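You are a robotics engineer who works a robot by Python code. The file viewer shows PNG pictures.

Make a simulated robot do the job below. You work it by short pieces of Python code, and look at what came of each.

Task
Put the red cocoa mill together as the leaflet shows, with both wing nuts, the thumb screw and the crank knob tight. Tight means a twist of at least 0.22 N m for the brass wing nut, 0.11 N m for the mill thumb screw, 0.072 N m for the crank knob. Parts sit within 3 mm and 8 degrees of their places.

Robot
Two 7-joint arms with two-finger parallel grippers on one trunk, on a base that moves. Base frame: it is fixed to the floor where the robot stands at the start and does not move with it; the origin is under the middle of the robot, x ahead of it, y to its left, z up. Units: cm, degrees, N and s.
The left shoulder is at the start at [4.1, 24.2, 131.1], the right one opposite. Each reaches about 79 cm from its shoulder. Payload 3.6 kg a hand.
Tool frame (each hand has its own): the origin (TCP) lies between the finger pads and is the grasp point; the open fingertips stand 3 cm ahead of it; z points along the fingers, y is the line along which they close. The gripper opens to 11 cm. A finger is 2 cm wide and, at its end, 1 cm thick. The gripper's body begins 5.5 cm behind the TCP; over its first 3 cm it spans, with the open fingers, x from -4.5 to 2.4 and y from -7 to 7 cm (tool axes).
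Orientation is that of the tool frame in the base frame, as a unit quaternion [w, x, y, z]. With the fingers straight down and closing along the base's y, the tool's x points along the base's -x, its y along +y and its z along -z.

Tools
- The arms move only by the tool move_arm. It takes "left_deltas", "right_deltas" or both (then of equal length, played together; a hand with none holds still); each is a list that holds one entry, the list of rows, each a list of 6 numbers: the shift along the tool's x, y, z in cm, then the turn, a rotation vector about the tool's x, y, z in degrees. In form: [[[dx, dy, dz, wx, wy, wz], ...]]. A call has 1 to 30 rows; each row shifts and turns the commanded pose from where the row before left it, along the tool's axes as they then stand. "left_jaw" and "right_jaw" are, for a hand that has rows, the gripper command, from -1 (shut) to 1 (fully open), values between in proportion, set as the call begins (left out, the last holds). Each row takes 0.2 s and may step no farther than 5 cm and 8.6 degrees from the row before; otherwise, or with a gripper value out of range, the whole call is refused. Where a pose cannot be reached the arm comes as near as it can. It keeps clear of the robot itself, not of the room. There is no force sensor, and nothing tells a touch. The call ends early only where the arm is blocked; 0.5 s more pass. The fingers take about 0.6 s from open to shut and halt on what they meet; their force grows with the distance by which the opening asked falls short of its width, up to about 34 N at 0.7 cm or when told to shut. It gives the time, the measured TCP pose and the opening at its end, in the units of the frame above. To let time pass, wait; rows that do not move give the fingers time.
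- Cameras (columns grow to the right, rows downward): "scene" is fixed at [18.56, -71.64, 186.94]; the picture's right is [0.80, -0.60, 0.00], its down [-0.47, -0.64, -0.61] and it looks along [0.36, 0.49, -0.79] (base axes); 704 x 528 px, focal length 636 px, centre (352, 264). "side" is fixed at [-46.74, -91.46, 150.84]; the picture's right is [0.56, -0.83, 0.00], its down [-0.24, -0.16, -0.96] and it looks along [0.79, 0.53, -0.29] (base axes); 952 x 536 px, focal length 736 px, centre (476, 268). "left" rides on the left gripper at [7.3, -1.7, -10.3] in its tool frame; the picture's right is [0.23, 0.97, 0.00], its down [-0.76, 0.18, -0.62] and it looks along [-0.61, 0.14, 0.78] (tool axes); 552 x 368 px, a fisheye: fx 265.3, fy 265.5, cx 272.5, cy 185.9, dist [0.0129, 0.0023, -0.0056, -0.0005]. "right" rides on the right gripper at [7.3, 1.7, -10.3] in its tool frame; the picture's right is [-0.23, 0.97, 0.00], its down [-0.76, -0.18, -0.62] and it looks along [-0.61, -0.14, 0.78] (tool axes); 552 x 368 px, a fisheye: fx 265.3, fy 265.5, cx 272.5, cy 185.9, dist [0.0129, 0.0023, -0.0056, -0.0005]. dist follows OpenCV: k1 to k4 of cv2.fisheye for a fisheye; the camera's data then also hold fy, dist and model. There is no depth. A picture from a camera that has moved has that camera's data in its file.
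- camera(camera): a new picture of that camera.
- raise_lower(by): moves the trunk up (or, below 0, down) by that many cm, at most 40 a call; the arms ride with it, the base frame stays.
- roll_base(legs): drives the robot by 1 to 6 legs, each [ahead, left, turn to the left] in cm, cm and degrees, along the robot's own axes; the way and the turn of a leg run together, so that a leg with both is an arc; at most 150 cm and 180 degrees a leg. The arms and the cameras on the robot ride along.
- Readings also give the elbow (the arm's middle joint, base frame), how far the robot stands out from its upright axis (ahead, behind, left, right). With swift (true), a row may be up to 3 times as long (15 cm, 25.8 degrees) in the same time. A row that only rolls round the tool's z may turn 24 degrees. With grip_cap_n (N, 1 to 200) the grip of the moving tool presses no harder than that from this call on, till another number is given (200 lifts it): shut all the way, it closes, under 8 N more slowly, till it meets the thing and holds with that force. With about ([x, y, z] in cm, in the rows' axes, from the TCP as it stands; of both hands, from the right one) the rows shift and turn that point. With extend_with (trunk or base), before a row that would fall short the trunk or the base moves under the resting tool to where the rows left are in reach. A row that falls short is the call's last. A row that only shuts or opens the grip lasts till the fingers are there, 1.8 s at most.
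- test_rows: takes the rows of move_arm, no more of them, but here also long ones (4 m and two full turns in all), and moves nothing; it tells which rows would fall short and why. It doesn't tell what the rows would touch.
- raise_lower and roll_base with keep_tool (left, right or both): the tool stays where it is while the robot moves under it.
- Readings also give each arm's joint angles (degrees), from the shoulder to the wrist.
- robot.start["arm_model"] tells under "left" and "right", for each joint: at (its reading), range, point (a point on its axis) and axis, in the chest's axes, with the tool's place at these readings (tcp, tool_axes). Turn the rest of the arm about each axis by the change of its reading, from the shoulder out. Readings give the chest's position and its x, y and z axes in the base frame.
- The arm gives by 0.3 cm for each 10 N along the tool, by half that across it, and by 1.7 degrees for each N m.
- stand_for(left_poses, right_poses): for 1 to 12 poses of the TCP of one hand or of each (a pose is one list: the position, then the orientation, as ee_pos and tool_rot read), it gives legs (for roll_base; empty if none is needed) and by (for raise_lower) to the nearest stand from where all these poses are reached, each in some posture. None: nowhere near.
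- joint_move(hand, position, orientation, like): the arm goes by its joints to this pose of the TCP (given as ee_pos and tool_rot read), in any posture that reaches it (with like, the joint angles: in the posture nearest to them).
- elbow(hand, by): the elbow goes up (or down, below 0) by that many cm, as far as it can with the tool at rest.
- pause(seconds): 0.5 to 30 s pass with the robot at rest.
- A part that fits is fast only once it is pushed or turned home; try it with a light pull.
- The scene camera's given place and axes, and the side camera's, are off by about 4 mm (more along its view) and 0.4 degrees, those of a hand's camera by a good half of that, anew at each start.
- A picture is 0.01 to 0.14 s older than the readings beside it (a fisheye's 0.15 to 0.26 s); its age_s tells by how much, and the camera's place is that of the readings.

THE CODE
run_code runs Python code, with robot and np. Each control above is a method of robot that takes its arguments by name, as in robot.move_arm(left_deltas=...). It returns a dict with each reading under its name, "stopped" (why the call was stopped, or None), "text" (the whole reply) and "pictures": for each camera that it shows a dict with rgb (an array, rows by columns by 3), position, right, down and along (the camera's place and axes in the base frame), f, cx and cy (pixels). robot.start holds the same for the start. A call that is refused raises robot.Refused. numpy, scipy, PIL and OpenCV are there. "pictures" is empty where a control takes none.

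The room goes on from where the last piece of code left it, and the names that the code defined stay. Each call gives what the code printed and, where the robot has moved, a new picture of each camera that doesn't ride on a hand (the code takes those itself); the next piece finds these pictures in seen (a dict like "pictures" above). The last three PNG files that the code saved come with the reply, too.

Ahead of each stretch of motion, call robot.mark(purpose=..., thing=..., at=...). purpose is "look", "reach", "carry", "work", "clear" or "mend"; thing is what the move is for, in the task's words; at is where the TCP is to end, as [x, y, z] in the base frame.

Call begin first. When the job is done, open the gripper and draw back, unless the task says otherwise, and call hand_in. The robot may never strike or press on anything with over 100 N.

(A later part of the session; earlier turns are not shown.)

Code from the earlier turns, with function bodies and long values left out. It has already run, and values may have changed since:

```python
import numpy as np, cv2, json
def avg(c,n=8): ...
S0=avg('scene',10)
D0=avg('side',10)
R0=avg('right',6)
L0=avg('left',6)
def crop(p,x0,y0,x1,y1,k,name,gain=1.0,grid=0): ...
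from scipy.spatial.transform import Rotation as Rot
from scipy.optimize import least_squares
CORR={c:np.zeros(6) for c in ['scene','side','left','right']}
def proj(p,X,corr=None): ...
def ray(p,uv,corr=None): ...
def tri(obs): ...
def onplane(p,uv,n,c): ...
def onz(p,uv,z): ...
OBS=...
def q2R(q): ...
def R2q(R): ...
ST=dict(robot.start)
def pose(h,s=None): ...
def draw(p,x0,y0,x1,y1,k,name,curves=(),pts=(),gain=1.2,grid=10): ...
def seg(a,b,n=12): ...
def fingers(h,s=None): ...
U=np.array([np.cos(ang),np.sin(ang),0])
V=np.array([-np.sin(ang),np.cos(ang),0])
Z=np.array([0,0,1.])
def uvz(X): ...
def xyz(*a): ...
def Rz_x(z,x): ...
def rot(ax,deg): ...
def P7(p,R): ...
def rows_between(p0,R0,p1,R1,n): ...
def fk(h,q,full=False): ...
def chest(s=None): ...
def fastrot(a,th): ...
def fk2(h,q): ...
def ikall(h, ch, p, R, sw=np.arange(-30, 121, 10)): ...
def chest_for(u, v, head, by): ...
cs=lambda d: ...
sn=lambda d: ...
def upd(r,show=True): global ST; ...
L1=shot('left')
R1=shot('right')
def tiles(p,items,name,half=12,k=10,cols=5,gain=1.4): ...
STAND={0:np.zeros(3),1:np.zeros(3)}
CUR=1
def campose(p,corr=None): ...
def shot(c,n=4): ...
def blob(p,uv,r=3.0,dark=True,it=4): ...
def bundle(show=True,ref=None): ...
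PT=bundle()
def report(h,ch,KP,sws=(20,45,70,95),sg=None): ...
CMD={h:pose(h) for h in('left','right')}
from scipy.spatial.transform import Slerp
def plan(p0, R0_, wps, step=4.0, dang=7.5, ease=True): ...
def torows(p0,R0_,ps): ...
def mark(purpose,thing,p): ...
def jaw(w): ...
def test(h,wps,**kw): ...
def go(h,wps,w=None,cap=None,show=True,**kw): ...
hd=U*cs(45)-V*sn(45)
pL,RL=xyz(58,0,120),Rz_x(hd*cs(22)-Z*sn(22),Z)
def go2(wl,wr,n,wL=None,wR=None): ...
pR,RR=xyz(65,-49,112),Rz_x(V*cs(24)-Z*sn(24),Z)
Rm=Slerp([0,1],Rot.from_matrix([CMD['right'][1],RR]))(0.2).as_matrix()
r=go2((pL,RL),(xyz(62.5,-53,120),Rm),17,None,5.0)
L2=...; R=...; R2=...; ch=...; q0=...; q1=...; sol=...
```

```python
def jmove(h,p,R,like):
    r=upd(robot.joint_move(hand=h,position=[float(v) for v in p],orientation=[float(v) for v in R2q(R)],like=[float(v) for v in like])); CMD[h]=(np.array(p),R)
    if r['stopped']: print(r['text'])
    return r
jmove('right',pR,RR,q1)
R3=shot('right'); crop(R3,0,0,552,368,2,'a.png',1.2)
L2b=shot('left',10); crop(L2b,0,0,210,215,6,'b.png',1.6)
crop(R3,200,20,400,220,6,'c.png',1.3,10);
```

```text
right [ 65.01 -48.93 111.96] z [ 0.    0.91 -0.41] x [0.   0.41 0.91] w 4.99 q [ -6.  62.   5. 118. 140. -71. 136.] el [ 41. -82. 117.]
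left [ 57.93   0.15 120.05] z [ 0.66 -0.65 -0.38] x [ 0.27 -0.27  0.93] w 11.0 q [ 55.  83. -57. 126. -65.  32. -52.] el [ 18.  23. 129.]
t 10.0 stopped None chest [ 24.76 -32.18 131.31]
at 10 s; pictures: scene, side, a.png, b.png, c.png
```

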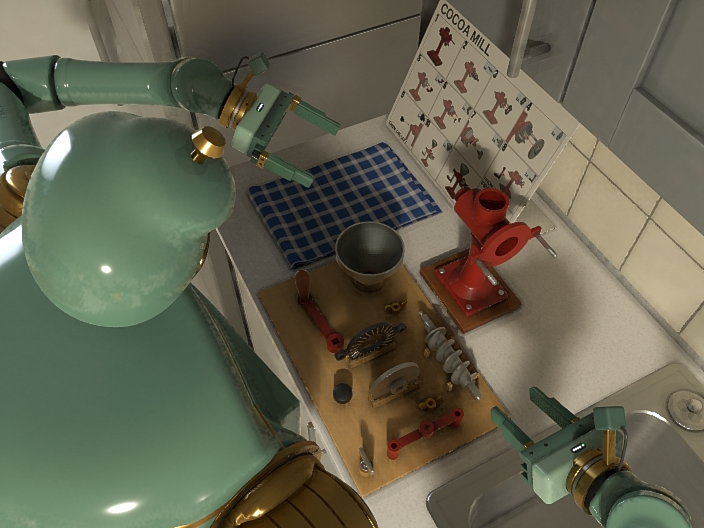

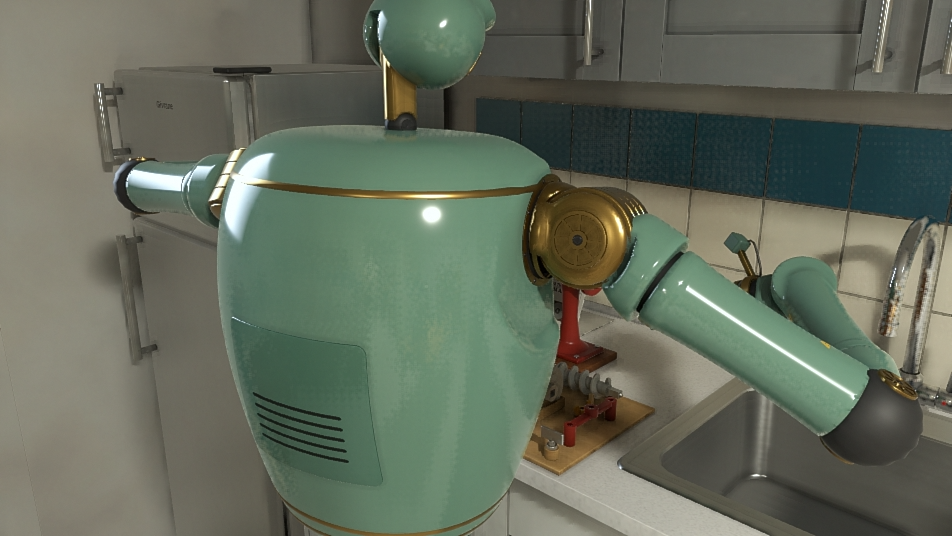

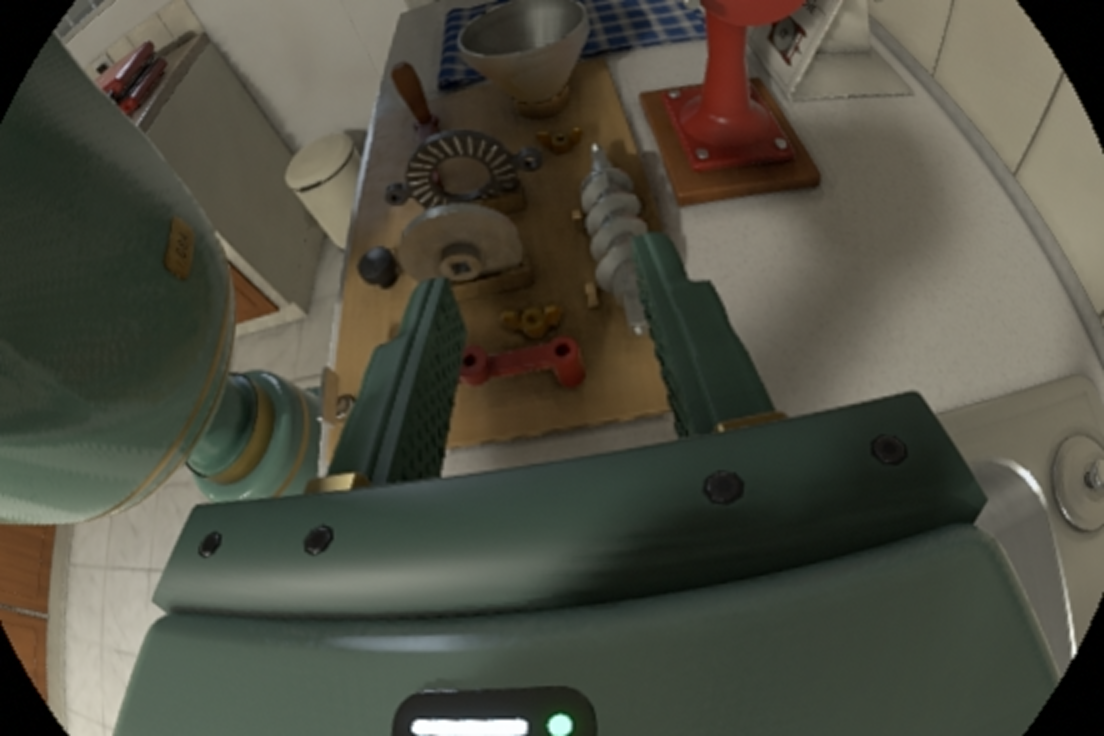

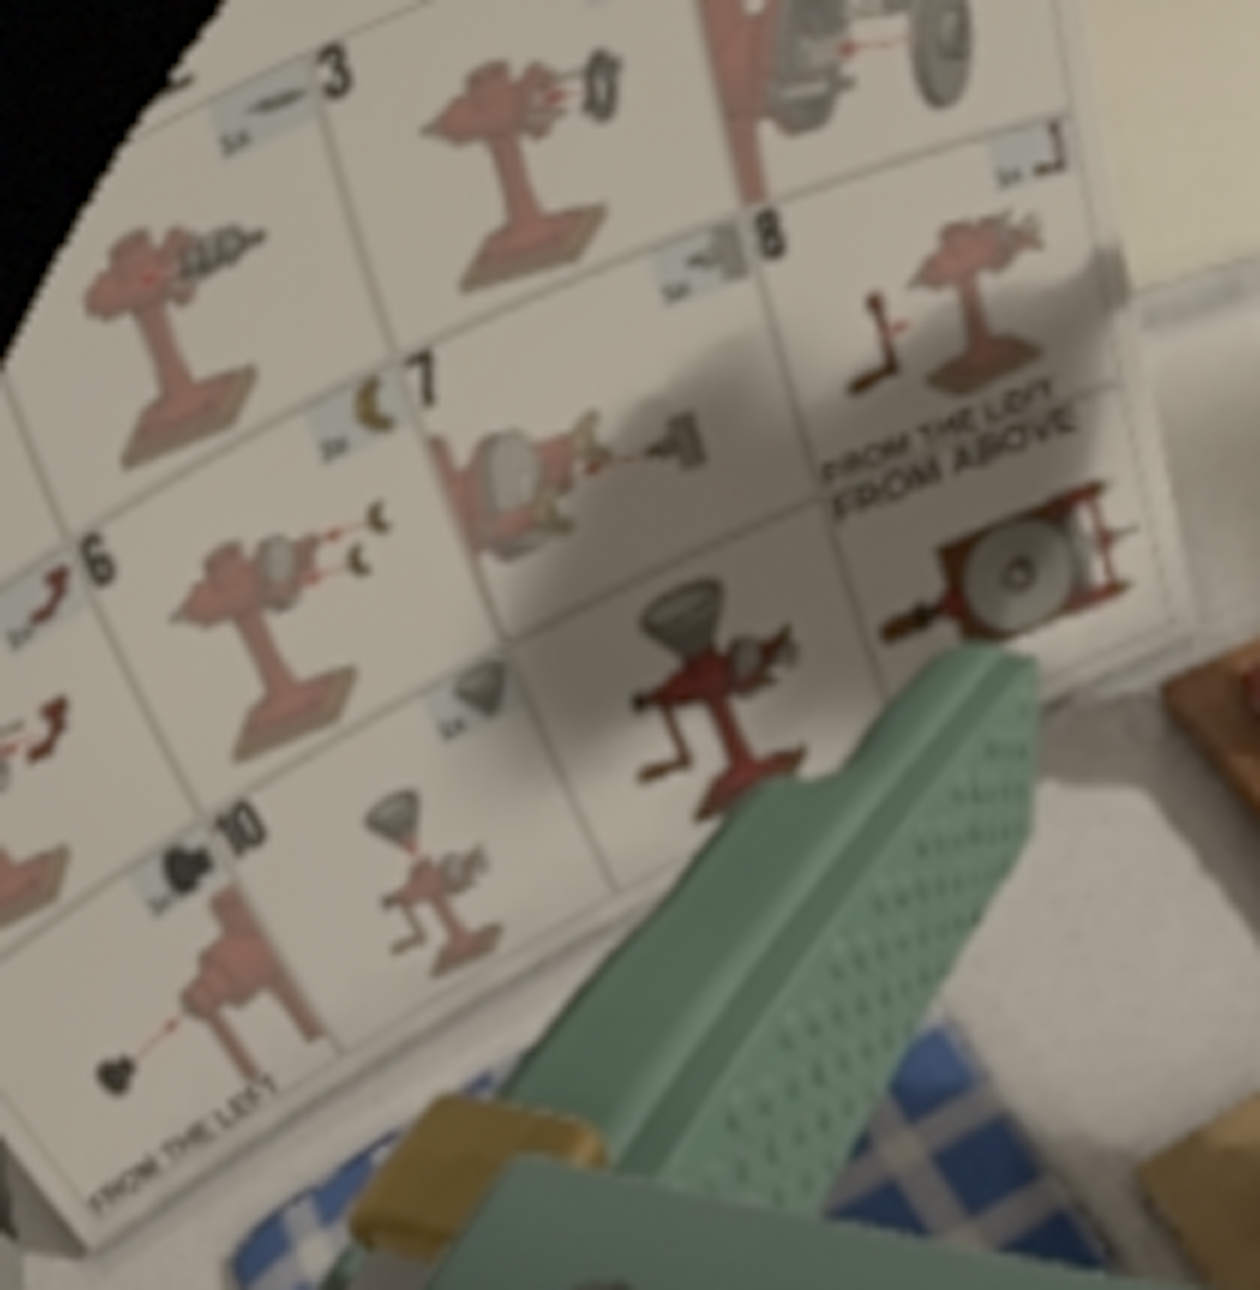

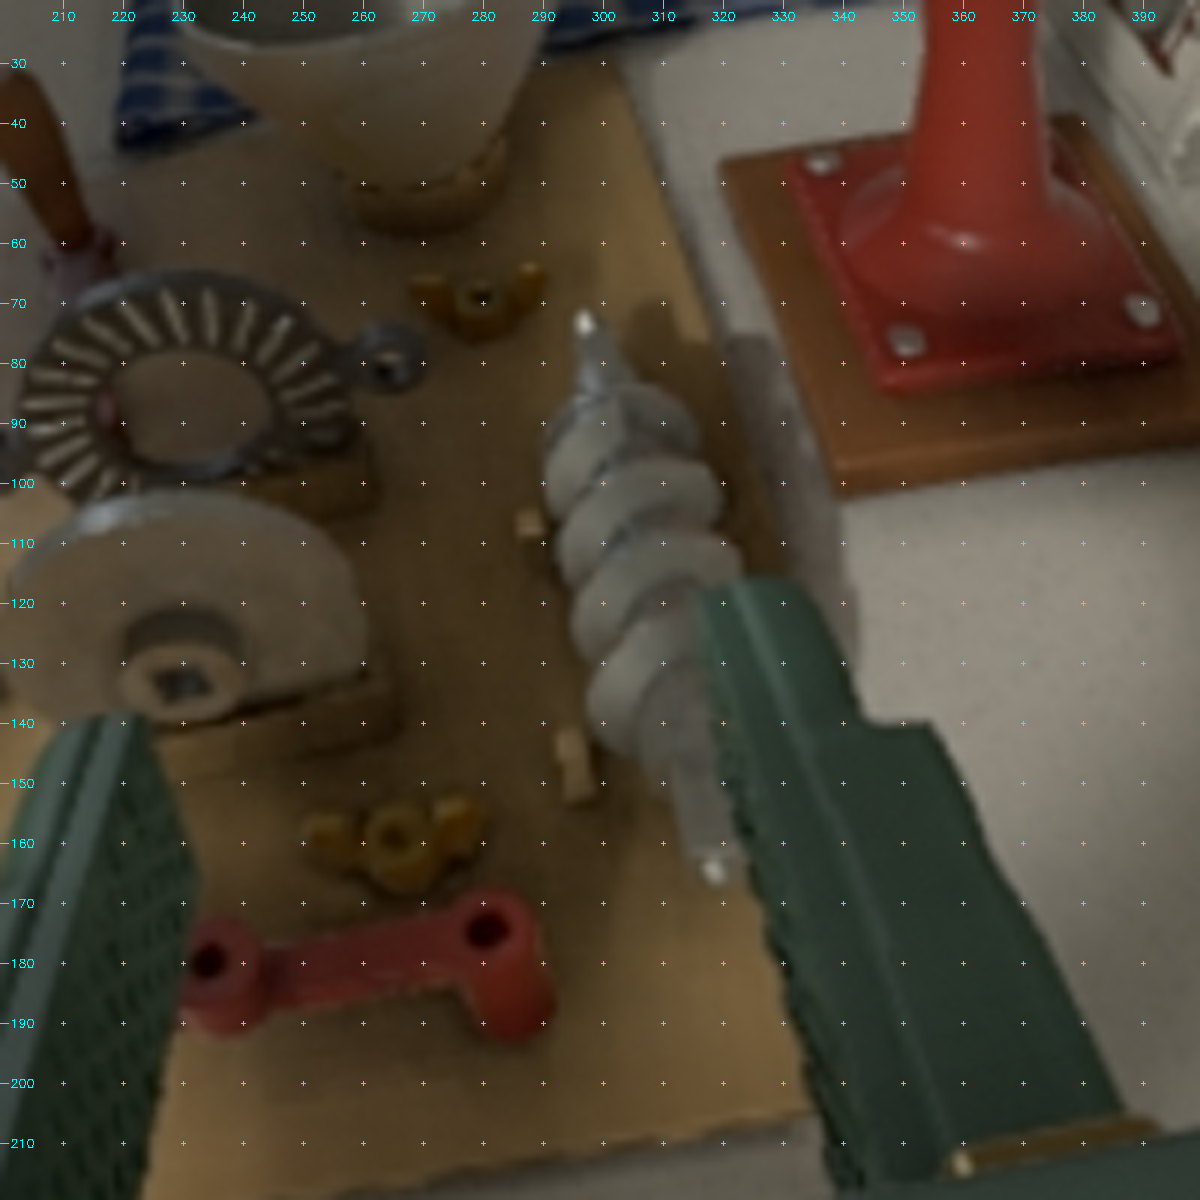

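```python
ns=['brA','brC','brB','crH','s1','s2','s3','stNt','bore','throat','augR','wn1','wn2','hub','earF','earN']
tiles(R2,[(n,PT[n]) for n in ns],'a.png'); tiles(R3,[(n,PT[n]) for n in ns],'b.png'); tiles(L2,[(n,PT[n]) for n in ns],'c.png')
```

```text
at 10 s; pictures: a.png, b.png, c.png
```

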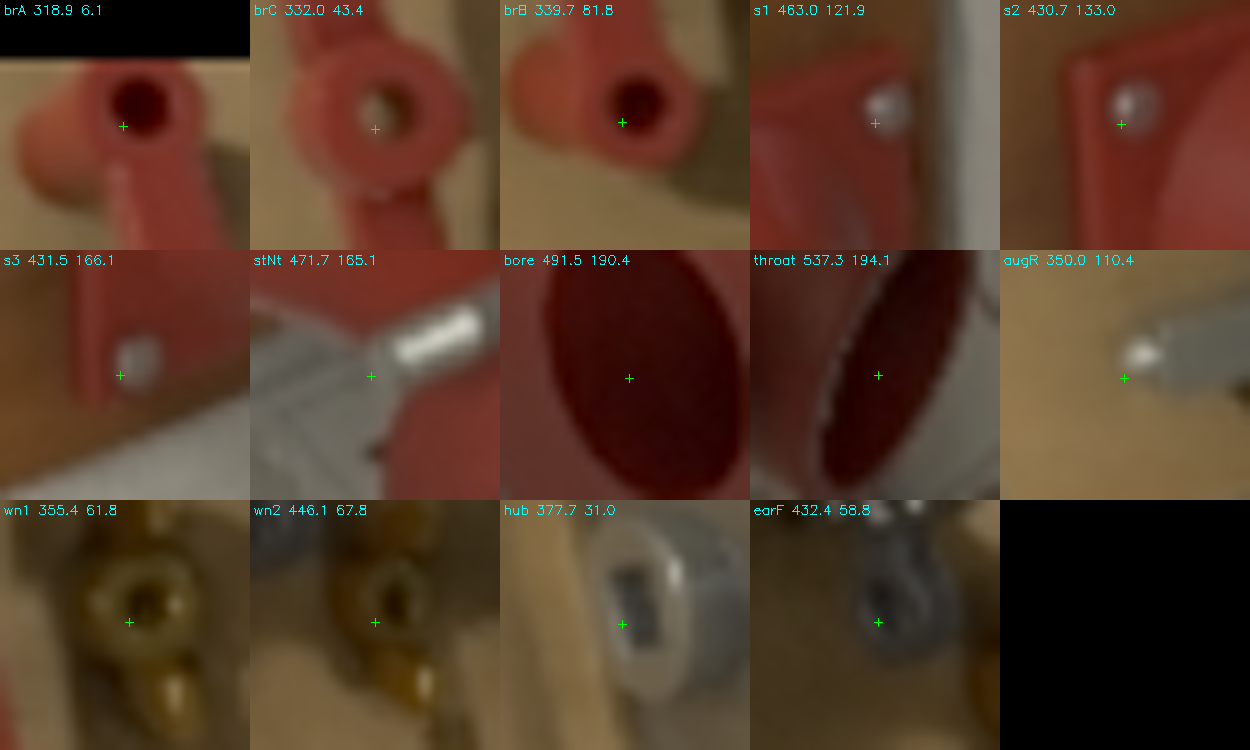

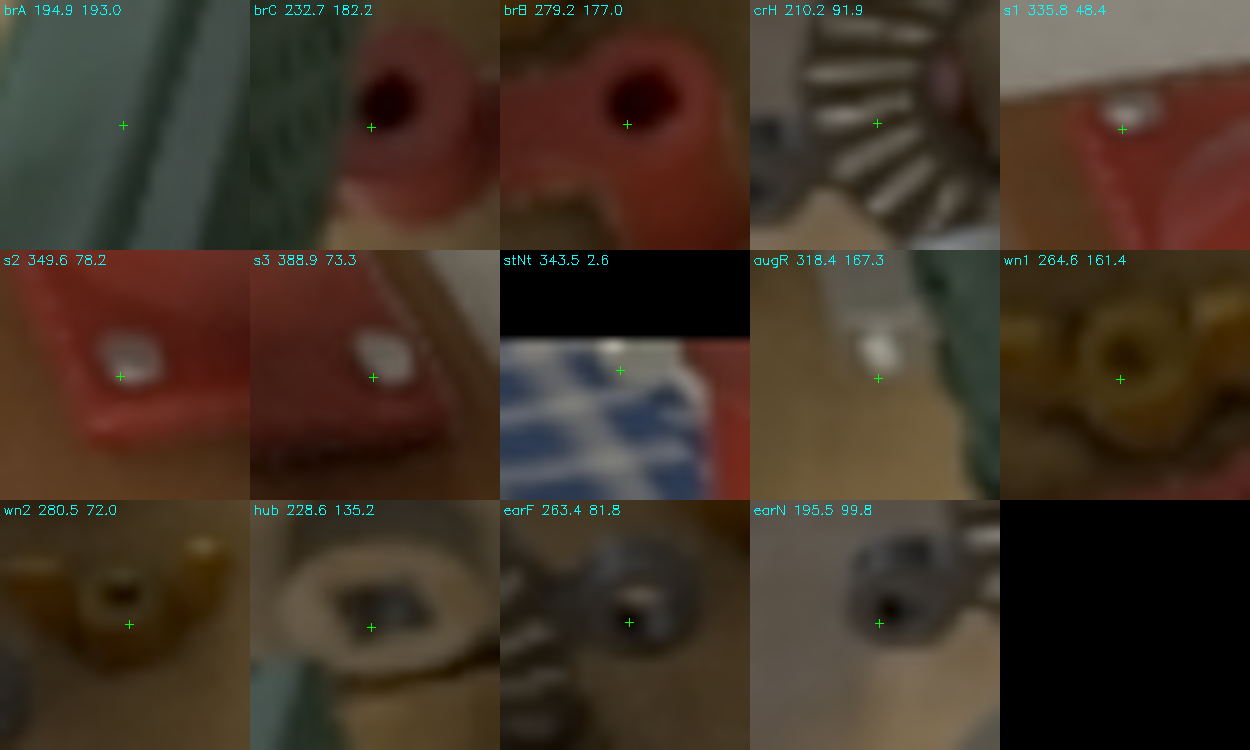

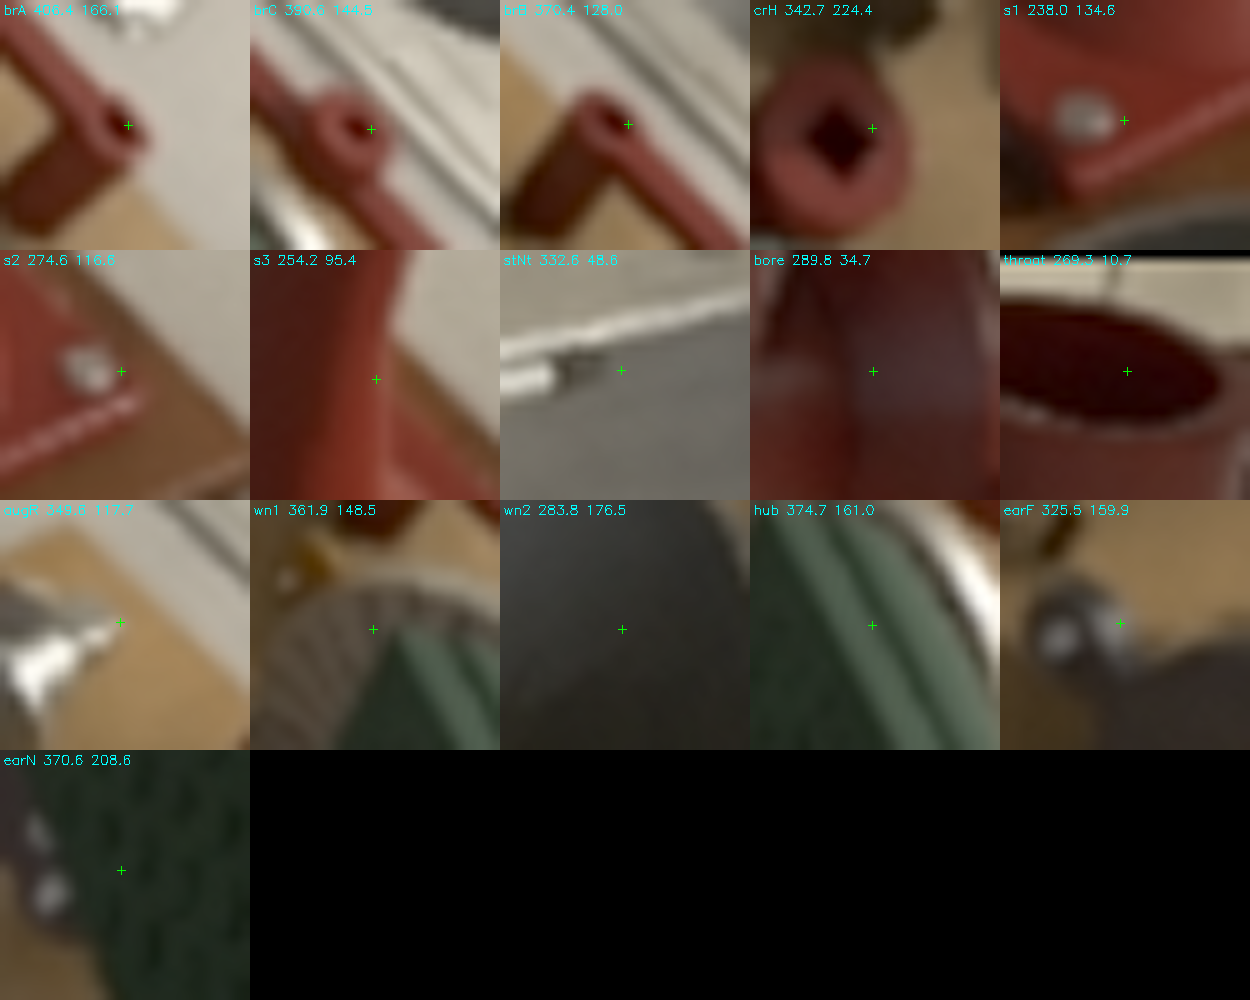

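```python
def add(p,d):
    for n,uv in d.items(): OBS.setdefault(n,[]).append((p,np.array(uv,float)))
add(R2,{'brA':blob(R2,(320.6,4.2),4),'brC':(333.1,41.6),'brB':blob(R2,(341.2,80),4),'s1':(464.4,120.3),'s2':(432.1,131.2),'s3':(433.2,164.5),'bore':(493.0,188.6),'throat':(538.8,192.6),'wn1':blob(R2,(357,60),3),'hub':(379.1,29.3)})
add(R3,{'brC':blob(R3,(234.3,179.7),4),'brB':blob(R3,(280.7,174.4),4.5),'s1':(336.6,46.4),'s2':(350.6,76.3),'s3':(390.0,71.4),'wn1':blob(R3,(265.3,159),3),'hub':(229.7,133.3)})
add(L2,{'brA':blob(L2,(412,165.9),3),'brC':blob(L2,(389,144.3),3),'brB':blob(L2,(368.4,127.6),3),'crH':blob(L2,(339.4,225.7),5),'s1':(234.0,134.2),'s2':(271.2,116.2),'throat':(265.3,9.7)})
PT=bundle()
for p in (L1,L2,L2b,R1,R2,R3):
    s=p['st']; h=p['cam']; t,R=pose(h,s); print(h,s['robot x, y, heading'],R.T@(p['position']-t))
```

```text
{'scene': array([-0.05,  0.15, -0.06, -0.44,  0.38, -0.03]), 'side': array([-0.42,  0.12, -0.33,  0.05,  0.24, -0.3 ]), 'left': array([ 0.28,  0.09,  0.02, -0.04,  0.08, -0.04]), 'right': array([-0.1 ,  0.18,  0.43,  0.08,  0.24,  0.1 ])} {0: array([ 0.01, -0.09, -0.09]), 1: array([0., 0., 0.])}
brA [ 52.16 -39.4   95.17] [0.2 0.5 0.3 0.1 0.3 0.5]
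brC [ 57.8  -39.43  95.97] [0.1 0.3 0.1 0.3 0.4 1.3 0.4 0.2 0.4]
brB [ 63.39 -39.45  95.18] [0.1 0.2 0.2 0.2 0.3 1.3 0.4 0.2 0.1]
crH [ 52.8  -18.52  93.33] [0.2 0.2 0.8 0.2 0.2 0.2]
knob [ 49.53 -27.76  94.25] [0.2 0.3 0.4 0.1]
bd1 [ 45.15 -42.87  91.49] [0.4 0.5 0.2]
bd2 [ 71.8  -42.97  91.6 ] [0.3 0.3 0.4]
s1 [ 76.53 -14.37  93.76] [0.3 0.1 0.4 0.1 0.6 0.9 0.2 0.2]
s2 [ 76.5  -23.19  93.79] [0.1 0.1 0.2 0.4 0.7 1.  0.1 0.3]
s3 [ 83.25 -23.31  93.82] [0.2 0.1 0.3 0.9 0.3]
stNt [ 74.15 -29.22 110.14] [0.2 0.2]
stFt [ 85.3  -29.26 110.17] [0.2 0.4]
stNb [ 74.18 -24.36 109.99] [0.3 0.4]
stFb [ 85.38 -24.51 110.07] [0.2 0.3]
bore [ 79.66 -24.41 110.25] [0.2 0.1 0.1]
throat [ 79.84 -18.81 115.31] [0.  0.1 0.2 0.1]
hop [ 64.53  -8.61 100.88] [0.1 0.1]
augR [ 68.29 -38.41  93.93] [0.3 0.2 0.5 0.5]
earN [ 51.6  -22.99  96.21] [0.4 0.5]
earF [ 62.97 -22.88  96.15] [0.1 0.1]
hub [ 57.32 -32.    96.  ] [0.2 0.2 0.3 0.3]
wn1 [ 61.35 -35.32  92.93] [0.2 0.2 0.3 1.  0.6 0.3]
wn2 [ 65.64 -16.64  92.46] [0.1 0.1 0.3]
tsL [ 47.46 -37.71  96.01] [0.4 0.5]
tsR [ 47.44 -41.45  95.96] [0.6 0.5 0.3 0.4]
handle [52.06 -7.47 99.63] [0.3 0.7 0.7]
left [17.23, -36.0, 5.3] [  7.25  -1.59 -10.36]
left [17.21, -35.97, 5.3] [  7.34  -1.65 -10.32]
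left [17.21, -35.97, 5.3] [  7.33  -1.66 -10.32]
right [17.23, -36.0, 5.3] [  7.18   1.66 -10.32]
right [17.21, -35.97, 5.3] [  7.34   1.69 -10.28]
right [17.21, -35.97, 5.3] [  7.4    1.76 -10.32]
at 10 s; pictures: none, as the robot has not moved
```

```python
for i in range(3):
    r=robot.camera(camera='right'); print({k:v for k,v in r.items() if k not in('pictures','text')}); p=r['pictures']['right']; print(p['position'],np.array([p['right'],p['down'],p['along']]).tolist())
print(ST['right_ee_pos'],ST['right_tool_rot'],R3['position'])
```

```text
{'stopped': None, 'taken': ''}
[ 56.73 -65.61 122.92] [[0.9444, -0.2526, -0.2107], [-0.3223, -0.838, -0.4403], [-0.0654, 0.4837, -0.8728]]
{'stopped': None, 'taken': ''}
[ 56.73 -65.61 122.92] [[0.9444, -0.2526, -0.2107], [-0.3223, -0.838, -0.4403], [-0.0654, 0.4837, -0.8728]]
{'stopped': None, 'taken': ''}
[ 56.73 -65.61 122.92] [[0.9444, -0.2526, -0.2107], [-0.3223, -0.838, -0.4403], [-0.0654, 0.4837, -0.8728]]
[56.04, -58.99, 111.96] [-0.352, 0.641, 0.541, 0.415] [ 56.73 -65.61 122.92]
at 10 s; pictures: none, as the robot has not moved
```

```python
for p in (L0,L1,L2,R0,R1,R2,R3):
    s=p.get('st',robot.start); h=p['cam']; t,R=pose(h,s); campose(p); print(h,R.T@(p['position']-t),np.degrees(Rot.from_matrix(R.T@p['_R']).as_rotvec()))
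R0['st']=dict(robot.start); L0['st']=dict(robot.start)
draw(R2,170,100,400,260,6,'a.png',fingers('right',R2['st']),gain=1.4)
draw(R1,130,95,440,260,4.5 and 4,'b.png',fingers('right',R1['st']),gain=1.4)
S3=shot('scene'); draw(S3,480,375,640,510,8,'c.png',fingers('right'));
```

```text
left [  7.27  -1.71 -10.25] [-32.38 -25.73  73.81]
left [  7.25  -1.59 -10.36] [-32.57 -25.8   73.78]
left [  7.34  -1.65 -10.32] [-32.52 -25.85  73.78]
right [  7.32   1.63 -10.35] [-27.56 -34.46  98.74]
right [  7.18   1.66 -10.32] [-27.52 -34.62  98.64]
right [  7.34   1.69 -10.28] [-27.43 -34.43  98.76]
right [  7.4    1.76 -10.32] [-27.37 -34.64  98.75]
at 10 s; pictures: a.png, b.png, c.png
```

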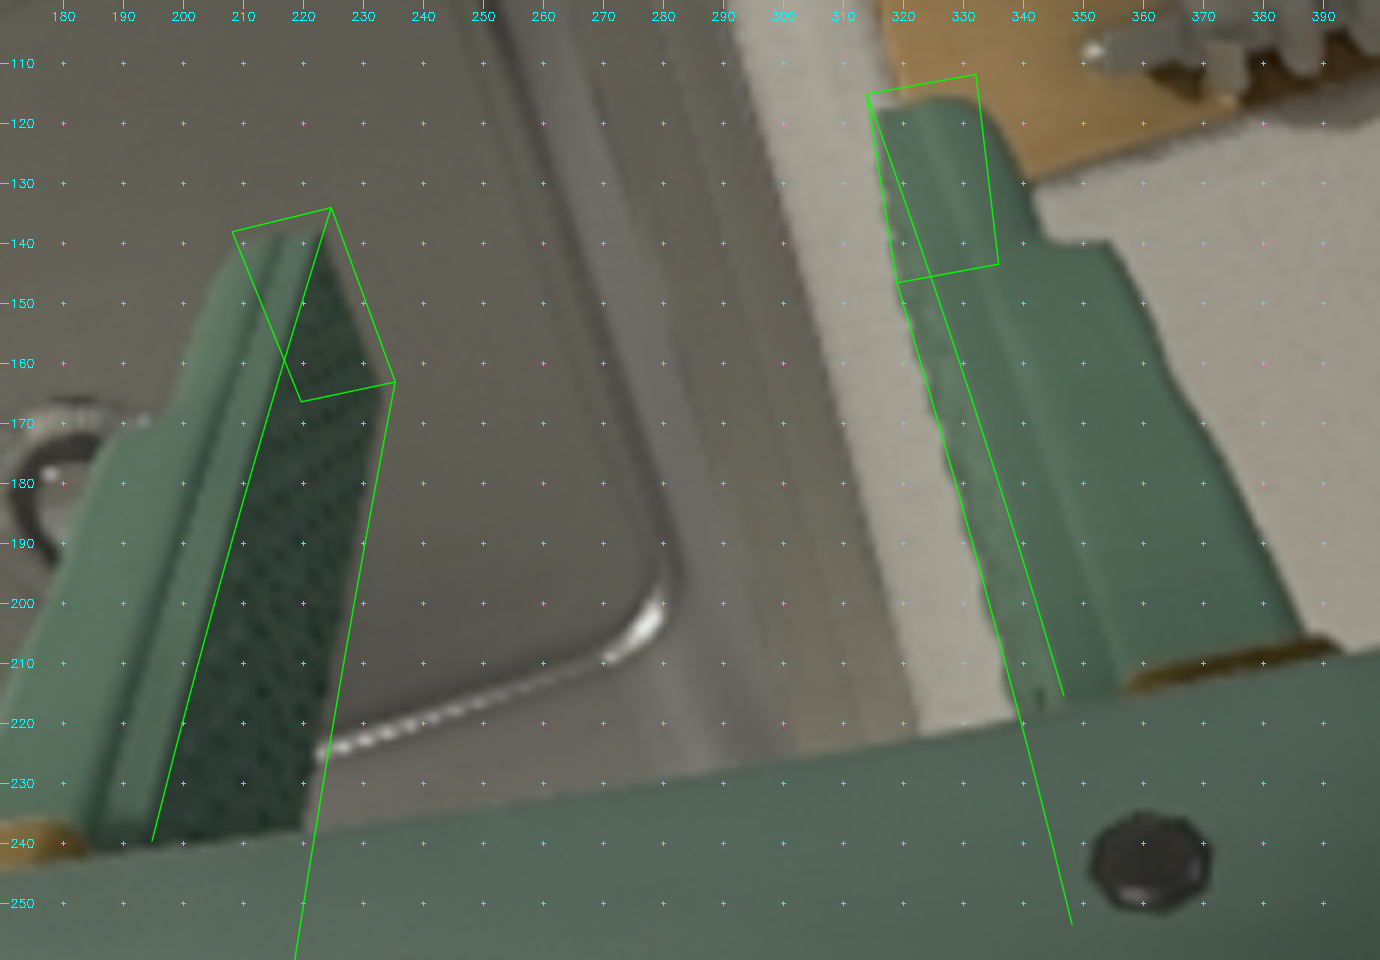

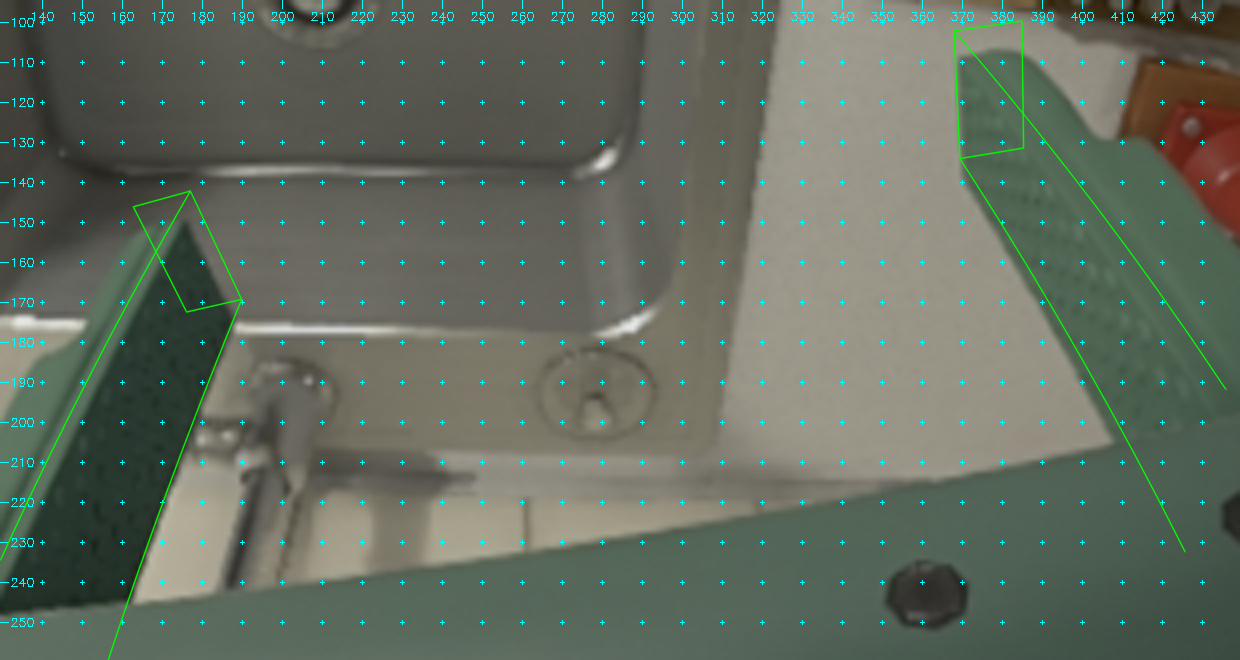

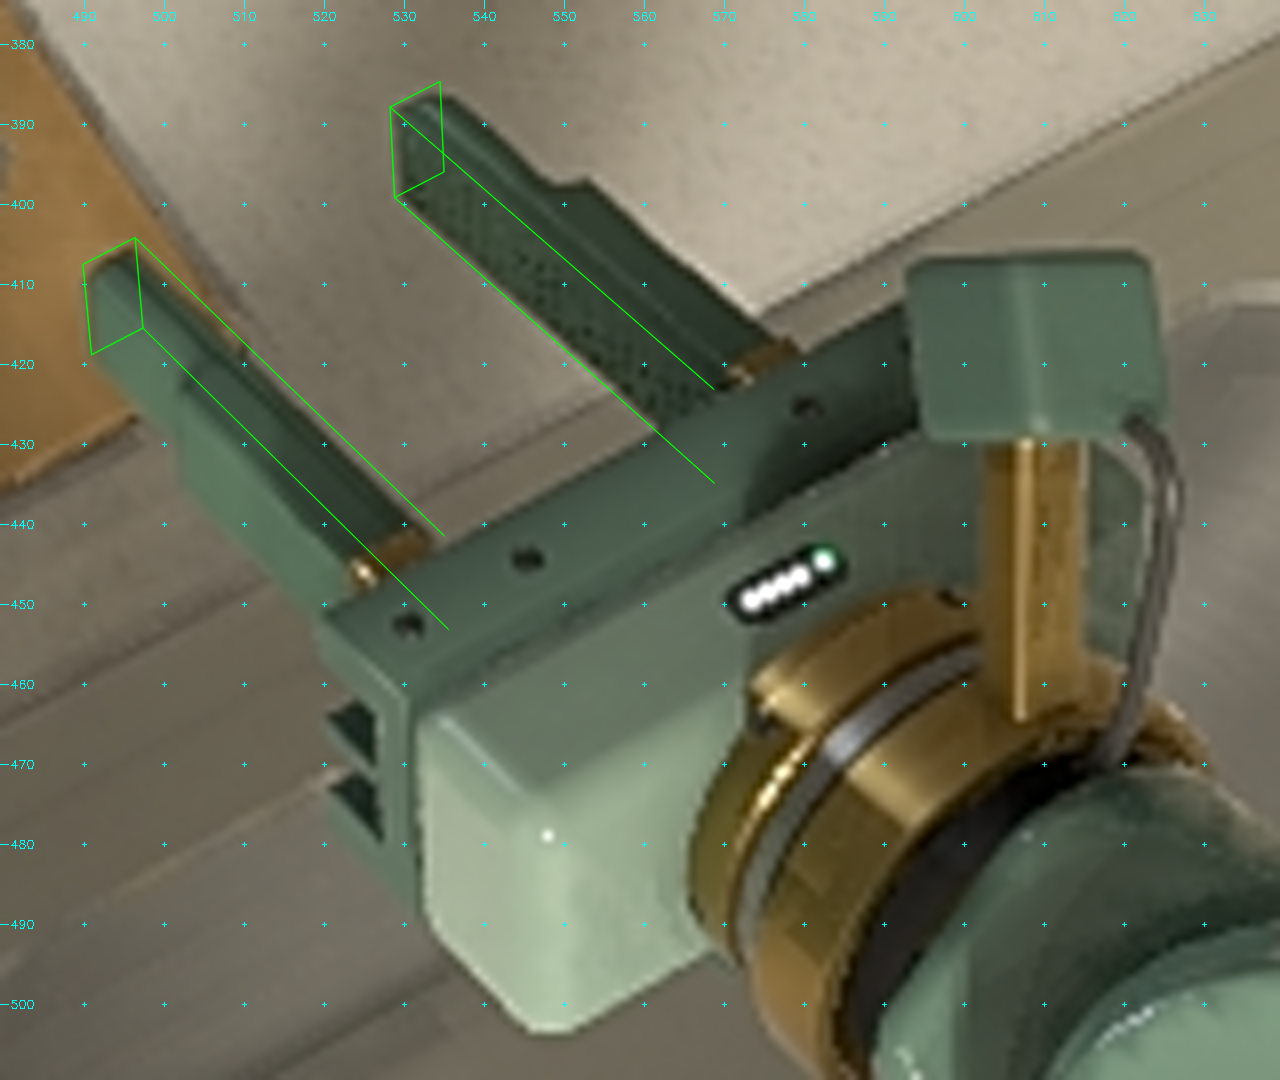

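```python
MOUNT={}
def setmount(pics):
    for h in('left','right'):
        ps=[p for p in pics if p['cam']==h]; T=[];Q=[]
        for p in ps:
            t,R=pose(h,p['st']); campose(p); T.append(R.T@(p['position']-t)); Q.append(R.T@p['_R'])
        MOUNT[h]=(np.mean(T,0),Rot.from_matrix(Q).mean().as_matrix())
setmount([L0,L1,L2,R0,R1,R2,R3])
def toolpose(p):
    # tool pose that goes with a hand picture
    t,R=campose(p,np.zeros(6)); mt,mR=MOUNT[p['cam']]; Rt=R@mR.T; return t-Rt@mt,Rt
TP=np.array([2.8,0.9,0.03, 2.3,5.6,2.9,-6.5])  # tip z, half width, pad offset, screw x, y1, y2, z
def toolpt(k,w,TP):
    if k[0]=='f': return np.array([k[1]*TP[1],k[2]*(w/2+TP[2]),TP[0]])
    return np.array([TP[3],np.sign(k[1])*TP[3+abs(k[1])],TP[6]])
TOBS=[]  # (pic, hand picture giving the tool pose, key, uv)
for k,uv in {('f',1,-1):(223.5,137.7),('f',-1,-1):(233.5,164.5),('f',1,1):(315.5,117.7)}.items(): TOBS.append((R2,R2,k,uv))
for k,uv in {('f',1,-1):(176,149.5),('f',-1,-1):(188.5,174.5),('f',1,1):(369.8,109),('f',-1,1):(370,138.5)}.items(): TOBS.append((R1,R1,k,uv))
for k,uv in {('s',-1):(104.3,271.7),('s',-2):(158.7,269.2),('s',2):(361.2,243.2),('s',1):(443.7,224.7)}.items(): TOBS.append((R1,R1,k,uv))
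for k,uv in {('s',1):(413.6,148),('s',2):(426,149),('s',-2):(457.4,152.2),('s',-1):(470.9,153.6),('f',1,1):(415.6,214.3),('f',-1,1):(424.4,211.8)}.items(): TOBS.append((D0,R0,k,uv))
for k,uv in {('s',-1):(530.6,452.6),('s',-2):(545.4,444.4),('s',2):(580.2,425.3),('f',-1,1):(529.5,398.7)}.items(): TOBS.append((S3,R3,k,uv))
for k,uv in {('s',-1):(99.2,220),('s',-2):(178.6,238),('s',2):(377.5,264.8),('s',1):(432.7,267.4)}.items(): TOBS.append((L1,L1,k,uv))
PJ={}
def bundle(show=True,ref=None,only=None):
    global TP
    ref=CUR if ref is None else ref
    names=list(OBS); X0=np.array([tri(OBS[n]) for n in names]); cams=list(CORR); sts=[s for s in STAND if s!=ref]; STAND[ref]=np.zeros(3)
    sig={'scene':[.4,.4,.5,.4,.4,.4],'side':[.4,.4,.5,.4,.4,.4],'left':[.2,.2,.3,.22,.22,.22],'right':[.2,.2,.3,.22,.22,.22]}
    byp={}
    for i,n in enumerate(names):
        for p,uv in OBS[n]: e=byp.setdefault(id(p),[p,[],[]]); e[1].append(i); e[2].append(uv)
    hp=[e[0] for e in byp.values() if e[0]['cam'] in('left','right')]
    k1=24+3*len(sts); k2=k1+7; k=k2+6*len(hp)
    def f(v):
        global TP
        for i,c in enumerate(cams): CORR[c]=v[6*i:6*i+6].copy()
        for i,s in enumerate(sts): STAND[s]=v[24+3*i:27+3*i].copy()
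        TP=v[k1:k2].copy(); J={id(p):v[k2+6*i:k2+6*i+6] for i,p in enumerate(hp)}
        X=v[k:].reshape(-1,3); r=[]
        for p,ix,uvs in byp.values(): r.append(((proj(p,X[ix],CORR[p['cam']]+J.get(id(p),0))-np.array(uvs))/0.35).ravel())
        tp={}
        for p,q,key,uv in TOBS:
            if id(q) not in tp: tp[id(q)]=toolpose(q)
            t,R=tp[id(q)]; r.append((proj(p,t+R@toolpt(key,q['st'][q['cam']+'_gripper_width'],TP))-uv)/(0.8 if key[0]=='f' else 0.5))
        for c in cams: r.append(CORR[c]/np.array(sig[c]))
        for s in sts: r.append(STAND[s]/0.6)
        for j in J.values(): r.append(j/np.array([.04,.04,.04,.06,.06,.06]))
        return np.concatenate(r)
    r=least_squares(f,np.concatenate([np.concatenate([CORR[c] for c in cams])]+[STAND[s] for s in sts]+[TP,np.zeros(6*len(hp)),X0.ravel()]),loss='soft_l1',max_nfev=25)
    res=f(r.x); PT=dict(zip(names,r.x[k:].reshape(-1,3)))
    if show:
        print(CORR,STAND,TP,'rms',np.sqrt((res**2).mean())); print(r.x[k2:k].reshape(-1,6))
        for n in names:
            if only is None or n in only: print(n,uvz(PT[n]),np.array([np.linalg.norm(proj(p,PT[n])-uv) for p,uv in OBS[n]]).round(1))
        print([round(float(np.linalg.norm(proj(p,toolpose(q)[0]+toolpose(q)[1]@toolpt(key,q['st'][q['cam']+'_gripper_width'],TP))-uv)),1) for p,q,key,uv in TOBS])
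    return PT
OBS['augR']=[(S0,(477.8,397.8)),(D0,(620.3,394.2)),(R0,(237.5,186)),(R2,(351.8,107.8)),(R3,(318.3,164.7)),(R1,(373.5,81))]
OBS['augL']=[(S0,(420.2,312.5)),(R3,(296.8,73.2)),(R1,(448.2,93.7)),(R2,(439.3,85.8)),(D0,(538,363.8))]
import time; t0=time.time(); PT=bundle(); print(time.time()-t0)
```

```text
{'scene': array([ 0.31,  0.08, -0.31, -0.45,  0.18,  0.  ]), 'side': array([-0.05, -0.05, -0.55,  0.01,  0.1 , -0.14]), 'left': array([ 0.12,  0.1 ,  0.04, -0.05,  0.17, -0.03]), 'right': array([-0.03,  0.02,  0.25, -0.15,  0.12,  0.08])} {0: array([-0.02, -0.02, -0.07]), 1: array([0., 0., 0.])} [ 2.87  0.95  0.11  2.32  4.62  2.54 -6.59] rms 0.6168688958011476
[[-0.    0.    0.    0.01  0.01 -0.03]
 [-0.01  0.01 -0.   -0.02 -0.03  0.01]
 [-0.01  0.07  0.04 -0.09 -0.07  0.03]
 [ 0.01 -0.02  0.    0.02  0.01 -0.02]
 [ 0.03  0.01 -0.03 -0.01  0.07  0.01]
 [ 0.03 -0.02 -0.02  0.1   0.06  0.02]
 [ 0.03  0.01  0.   -0.03  0.03 -0.01]]
brA [ 52.21 -39.43  95.14] [0.2 0.3 0.1 0.1 1.1 0.6]
brC [ 57.83 -39.44  95.97] [0.1 0.2 0.1 0.4 0.2 1.  1.1 0.5 0.3]
brB [ 63.44 -39.45  95.16] [0.  0.2 0.2 0.4 0.6 0.9 1.1 0.5 0.2]
crH [ 52.82 -18.49  93.35] [0.3 0.2 0.5 0.3 0.8 0.6]
knob [ 49.53 -27.76  94.28] [0.2 0.2 0.2 0.1]
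bd1 [ 45.19 -42.88  91.5 ] [0.5 0.7 0.2]
bd2 [ 71.88 -42.99  91.57] [0.5 0.5 0.3]
s1 [ 76.57 -14.32  93.74] [0.3 0.1 0.1 0.6 0.6 1.1 0.3 0.3]
s2 [ 76.55 -23.16  93.77] [0.1 0.1 0.2 0.8 0.6 1.2 0.2 0.3]
s3 [ 83.37 -23.24  93.75] [0.1 0.1 0.7 1.1 0.1]
stNt [ 74.26 -29.22 110.14] [0.2 0.3]
stFt [ 85.44 -29.23 110.13] [0.3 0.4]
stNb [ 74.27 -24.35 110.  ] [0.2 0.3]
stFb [ 85.5  -24.48 110.05] [0.2 0.3]
bore [ 79.76 -24.39 110.26] [0.2 0.  1.2]
throat [ 79.94 -18.77 115.3 ] [0.1 0.1 1.1 0.5]
hop [ 64.54  -8.58 100.95] [0.1 0.1]
augR [ 68.2  -38.38  93.99] [0.1 0.2 0.  1.1 0.7 1.1]
earN [ 51.61 -22.99  96.27] [0.4 0.5]
earF [ 63.   -22.87  96.17] [0.1 0.1]
hub [ 57.37 -32.03  96.02] [0.3 0.2 1.  0.4]
wn1 [ 61.38 -35.32  92.91] [0.2 0.2 0.3 0.9 1.2 0.6]
wn2 [ 65.66 -16.6   92.47] [0.1 0.1 0.8]
tsL [ 47.48 -37.75  96.06] [0.4 0.5]
tsR [ 47.47 -41.48  95.95] [0.6 0.8 0.7 0.6]
handle [52.04 -7.47 99.74] [0.3 0.7 0.9]
augL [ 68.27 -20.51  94.01] [0.3 1.  0.5 0.5 0.3]
[0.7, 0.4, 0.3, 0.3, 0.3, 0.9, 0.2, 0.2, 0.2, 0.1, 0.2, 0.2, 0.2, 0.0, 0.1, 0.4, 0.2, 0.1, 0.1, 0.4, 0.1, 0.2, 0.2, 0.2, 0.4]
3.349085807800293
at 10 s; pictures: none, as the robot has not moved
```

```python
def circ(c,n,r,k=48):
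    n=np.asarray(n,float); a=np.cross(n,[0,0,1.]) if abs(n[2])<0.9 else np.cross(n,[1.,0,0]); a/=np.linalg.norm(a); b=np.cross(n,a); t=np.linspace(0,2*np.pi,k+1)[:,None]
    return np.asarray(c)+r*(np.cos(t)*a+np.sin(t)*b)
def sq(c,a,b,s): return np.array([c+s/2*(i*a+j*b) for i,j in((1,1),(1,-1),(-1,-1),(-1,1),(1,1))])
def augmodel(tip,d,up):
    s=np.cross(d,up); cv=[sq(tip+d*0.35,s,up,1.0),sq(tip+d*2.7,s,up,1.0),circ(tip+d*2.7,d,1.1),circ(tip+d*13.1,d,1.85),circ(tip+d*13.3,d,0.75),circ(tip+d*15.5,d,0.75),sq(tip+d*17.1,s,up,0.9),seg(tip,tip+d*18.3)]
    return cv
tip=xyz(68.2,-38.55,93.93); cv=augmodel(tip,V,Z)
draw(L1,180,55,300,130,11,'a.png',cv,gain=1.4)
draw(R2,340,60,455,130,11,'b.png',cv,gain=1.4)
draw(D0,525,350,635,415,11,'c.png',cv,gain=1.4);
```

```text
at 10 s; pictures: a.png, b.png, c.png
```

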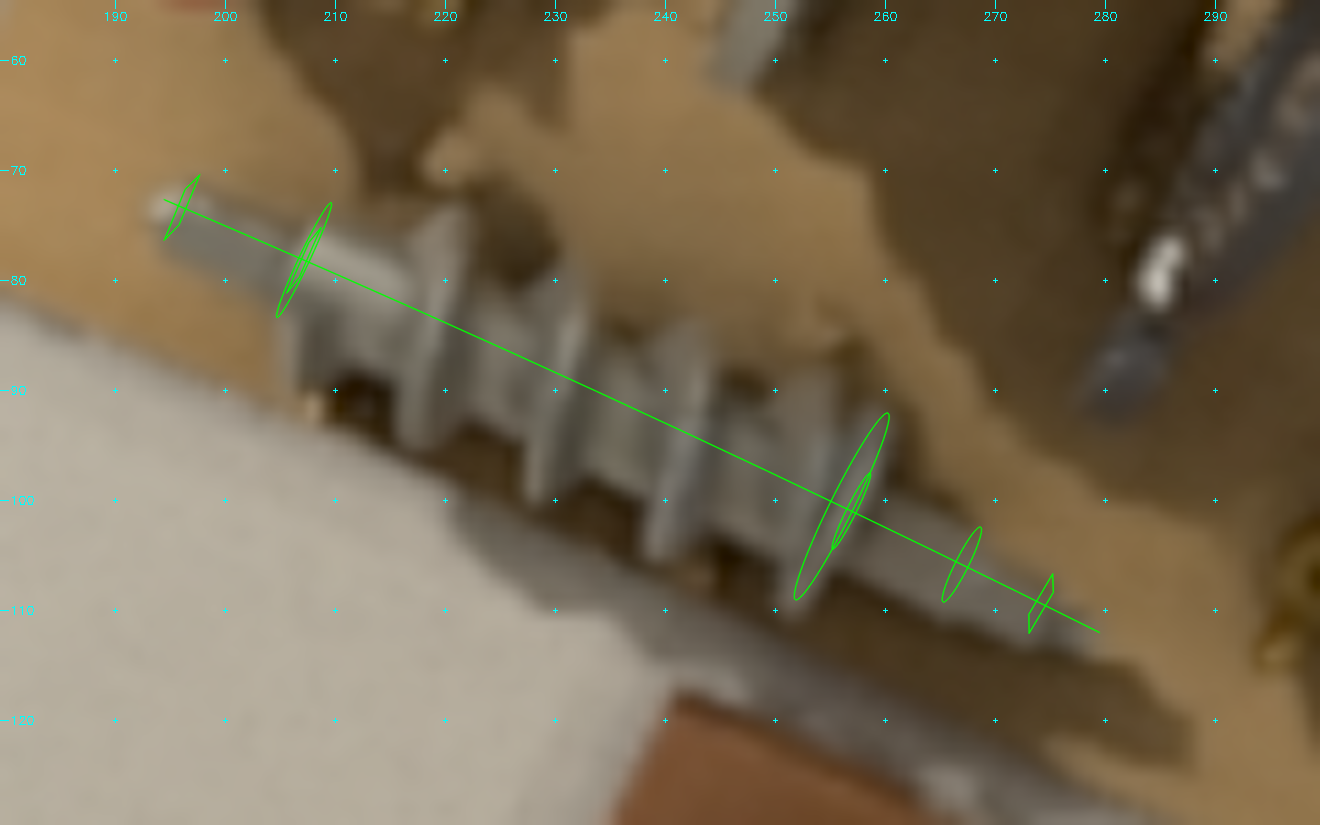

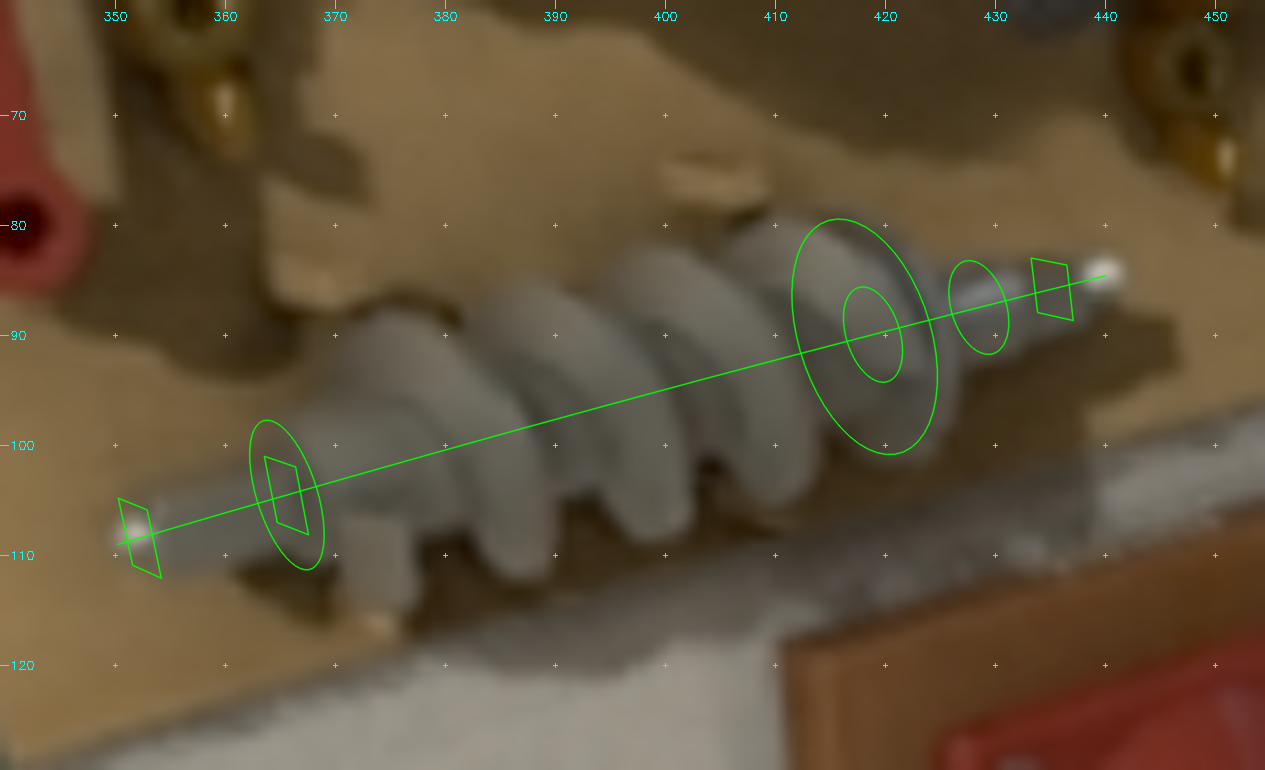

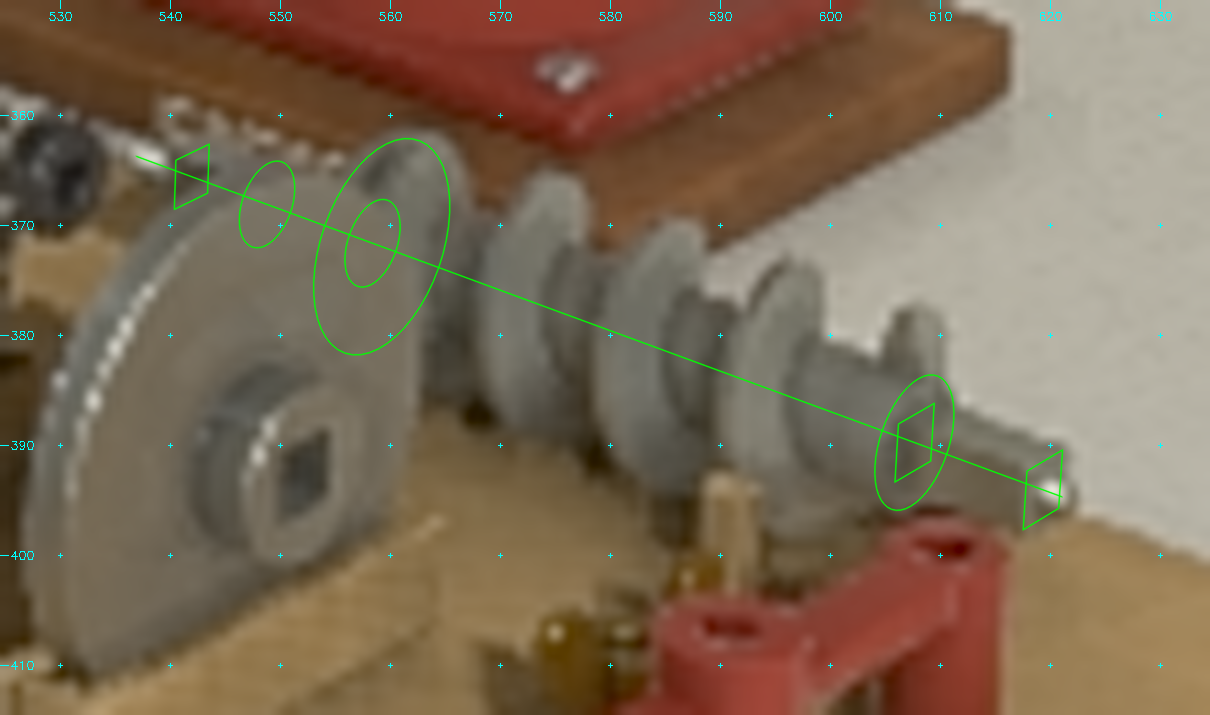

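```python
Ra=Rz_x(V*cs(30)-Z*sn(30),Z); pa=xyz(68.3,-38.95,94.8)
mark('reach','auger of the cocoa mill',pa)
pre=pa+xyz(0,-2.6,2.6)
print(test('right',[(pre,Ra),(pa,Ra)]))
go('right',[(pre,Ra)],w=3.0,step=3.0)
R4=shot('right'); draw(R4,180,0,380,220,6,'a.png',augmodel(xyz(68.3,-38.55,93.9),V,Z)+fingers('right'),gain=1.5); crop(R4,0,0,552,368,2,'b.png',1.4);
```

```text
every row is in reach
right t 11.7 [ 68.06 -41.54  97.21] err [-0.24  0.01 -0.19] [ 0.2  -0.15  0.23] w 2.98 q [ 11.  43. -20. 100. 116. -70. 130.] el [ 44. -73. 108.]
at 12 s; pictures: scene, side, a.png, b.png
```

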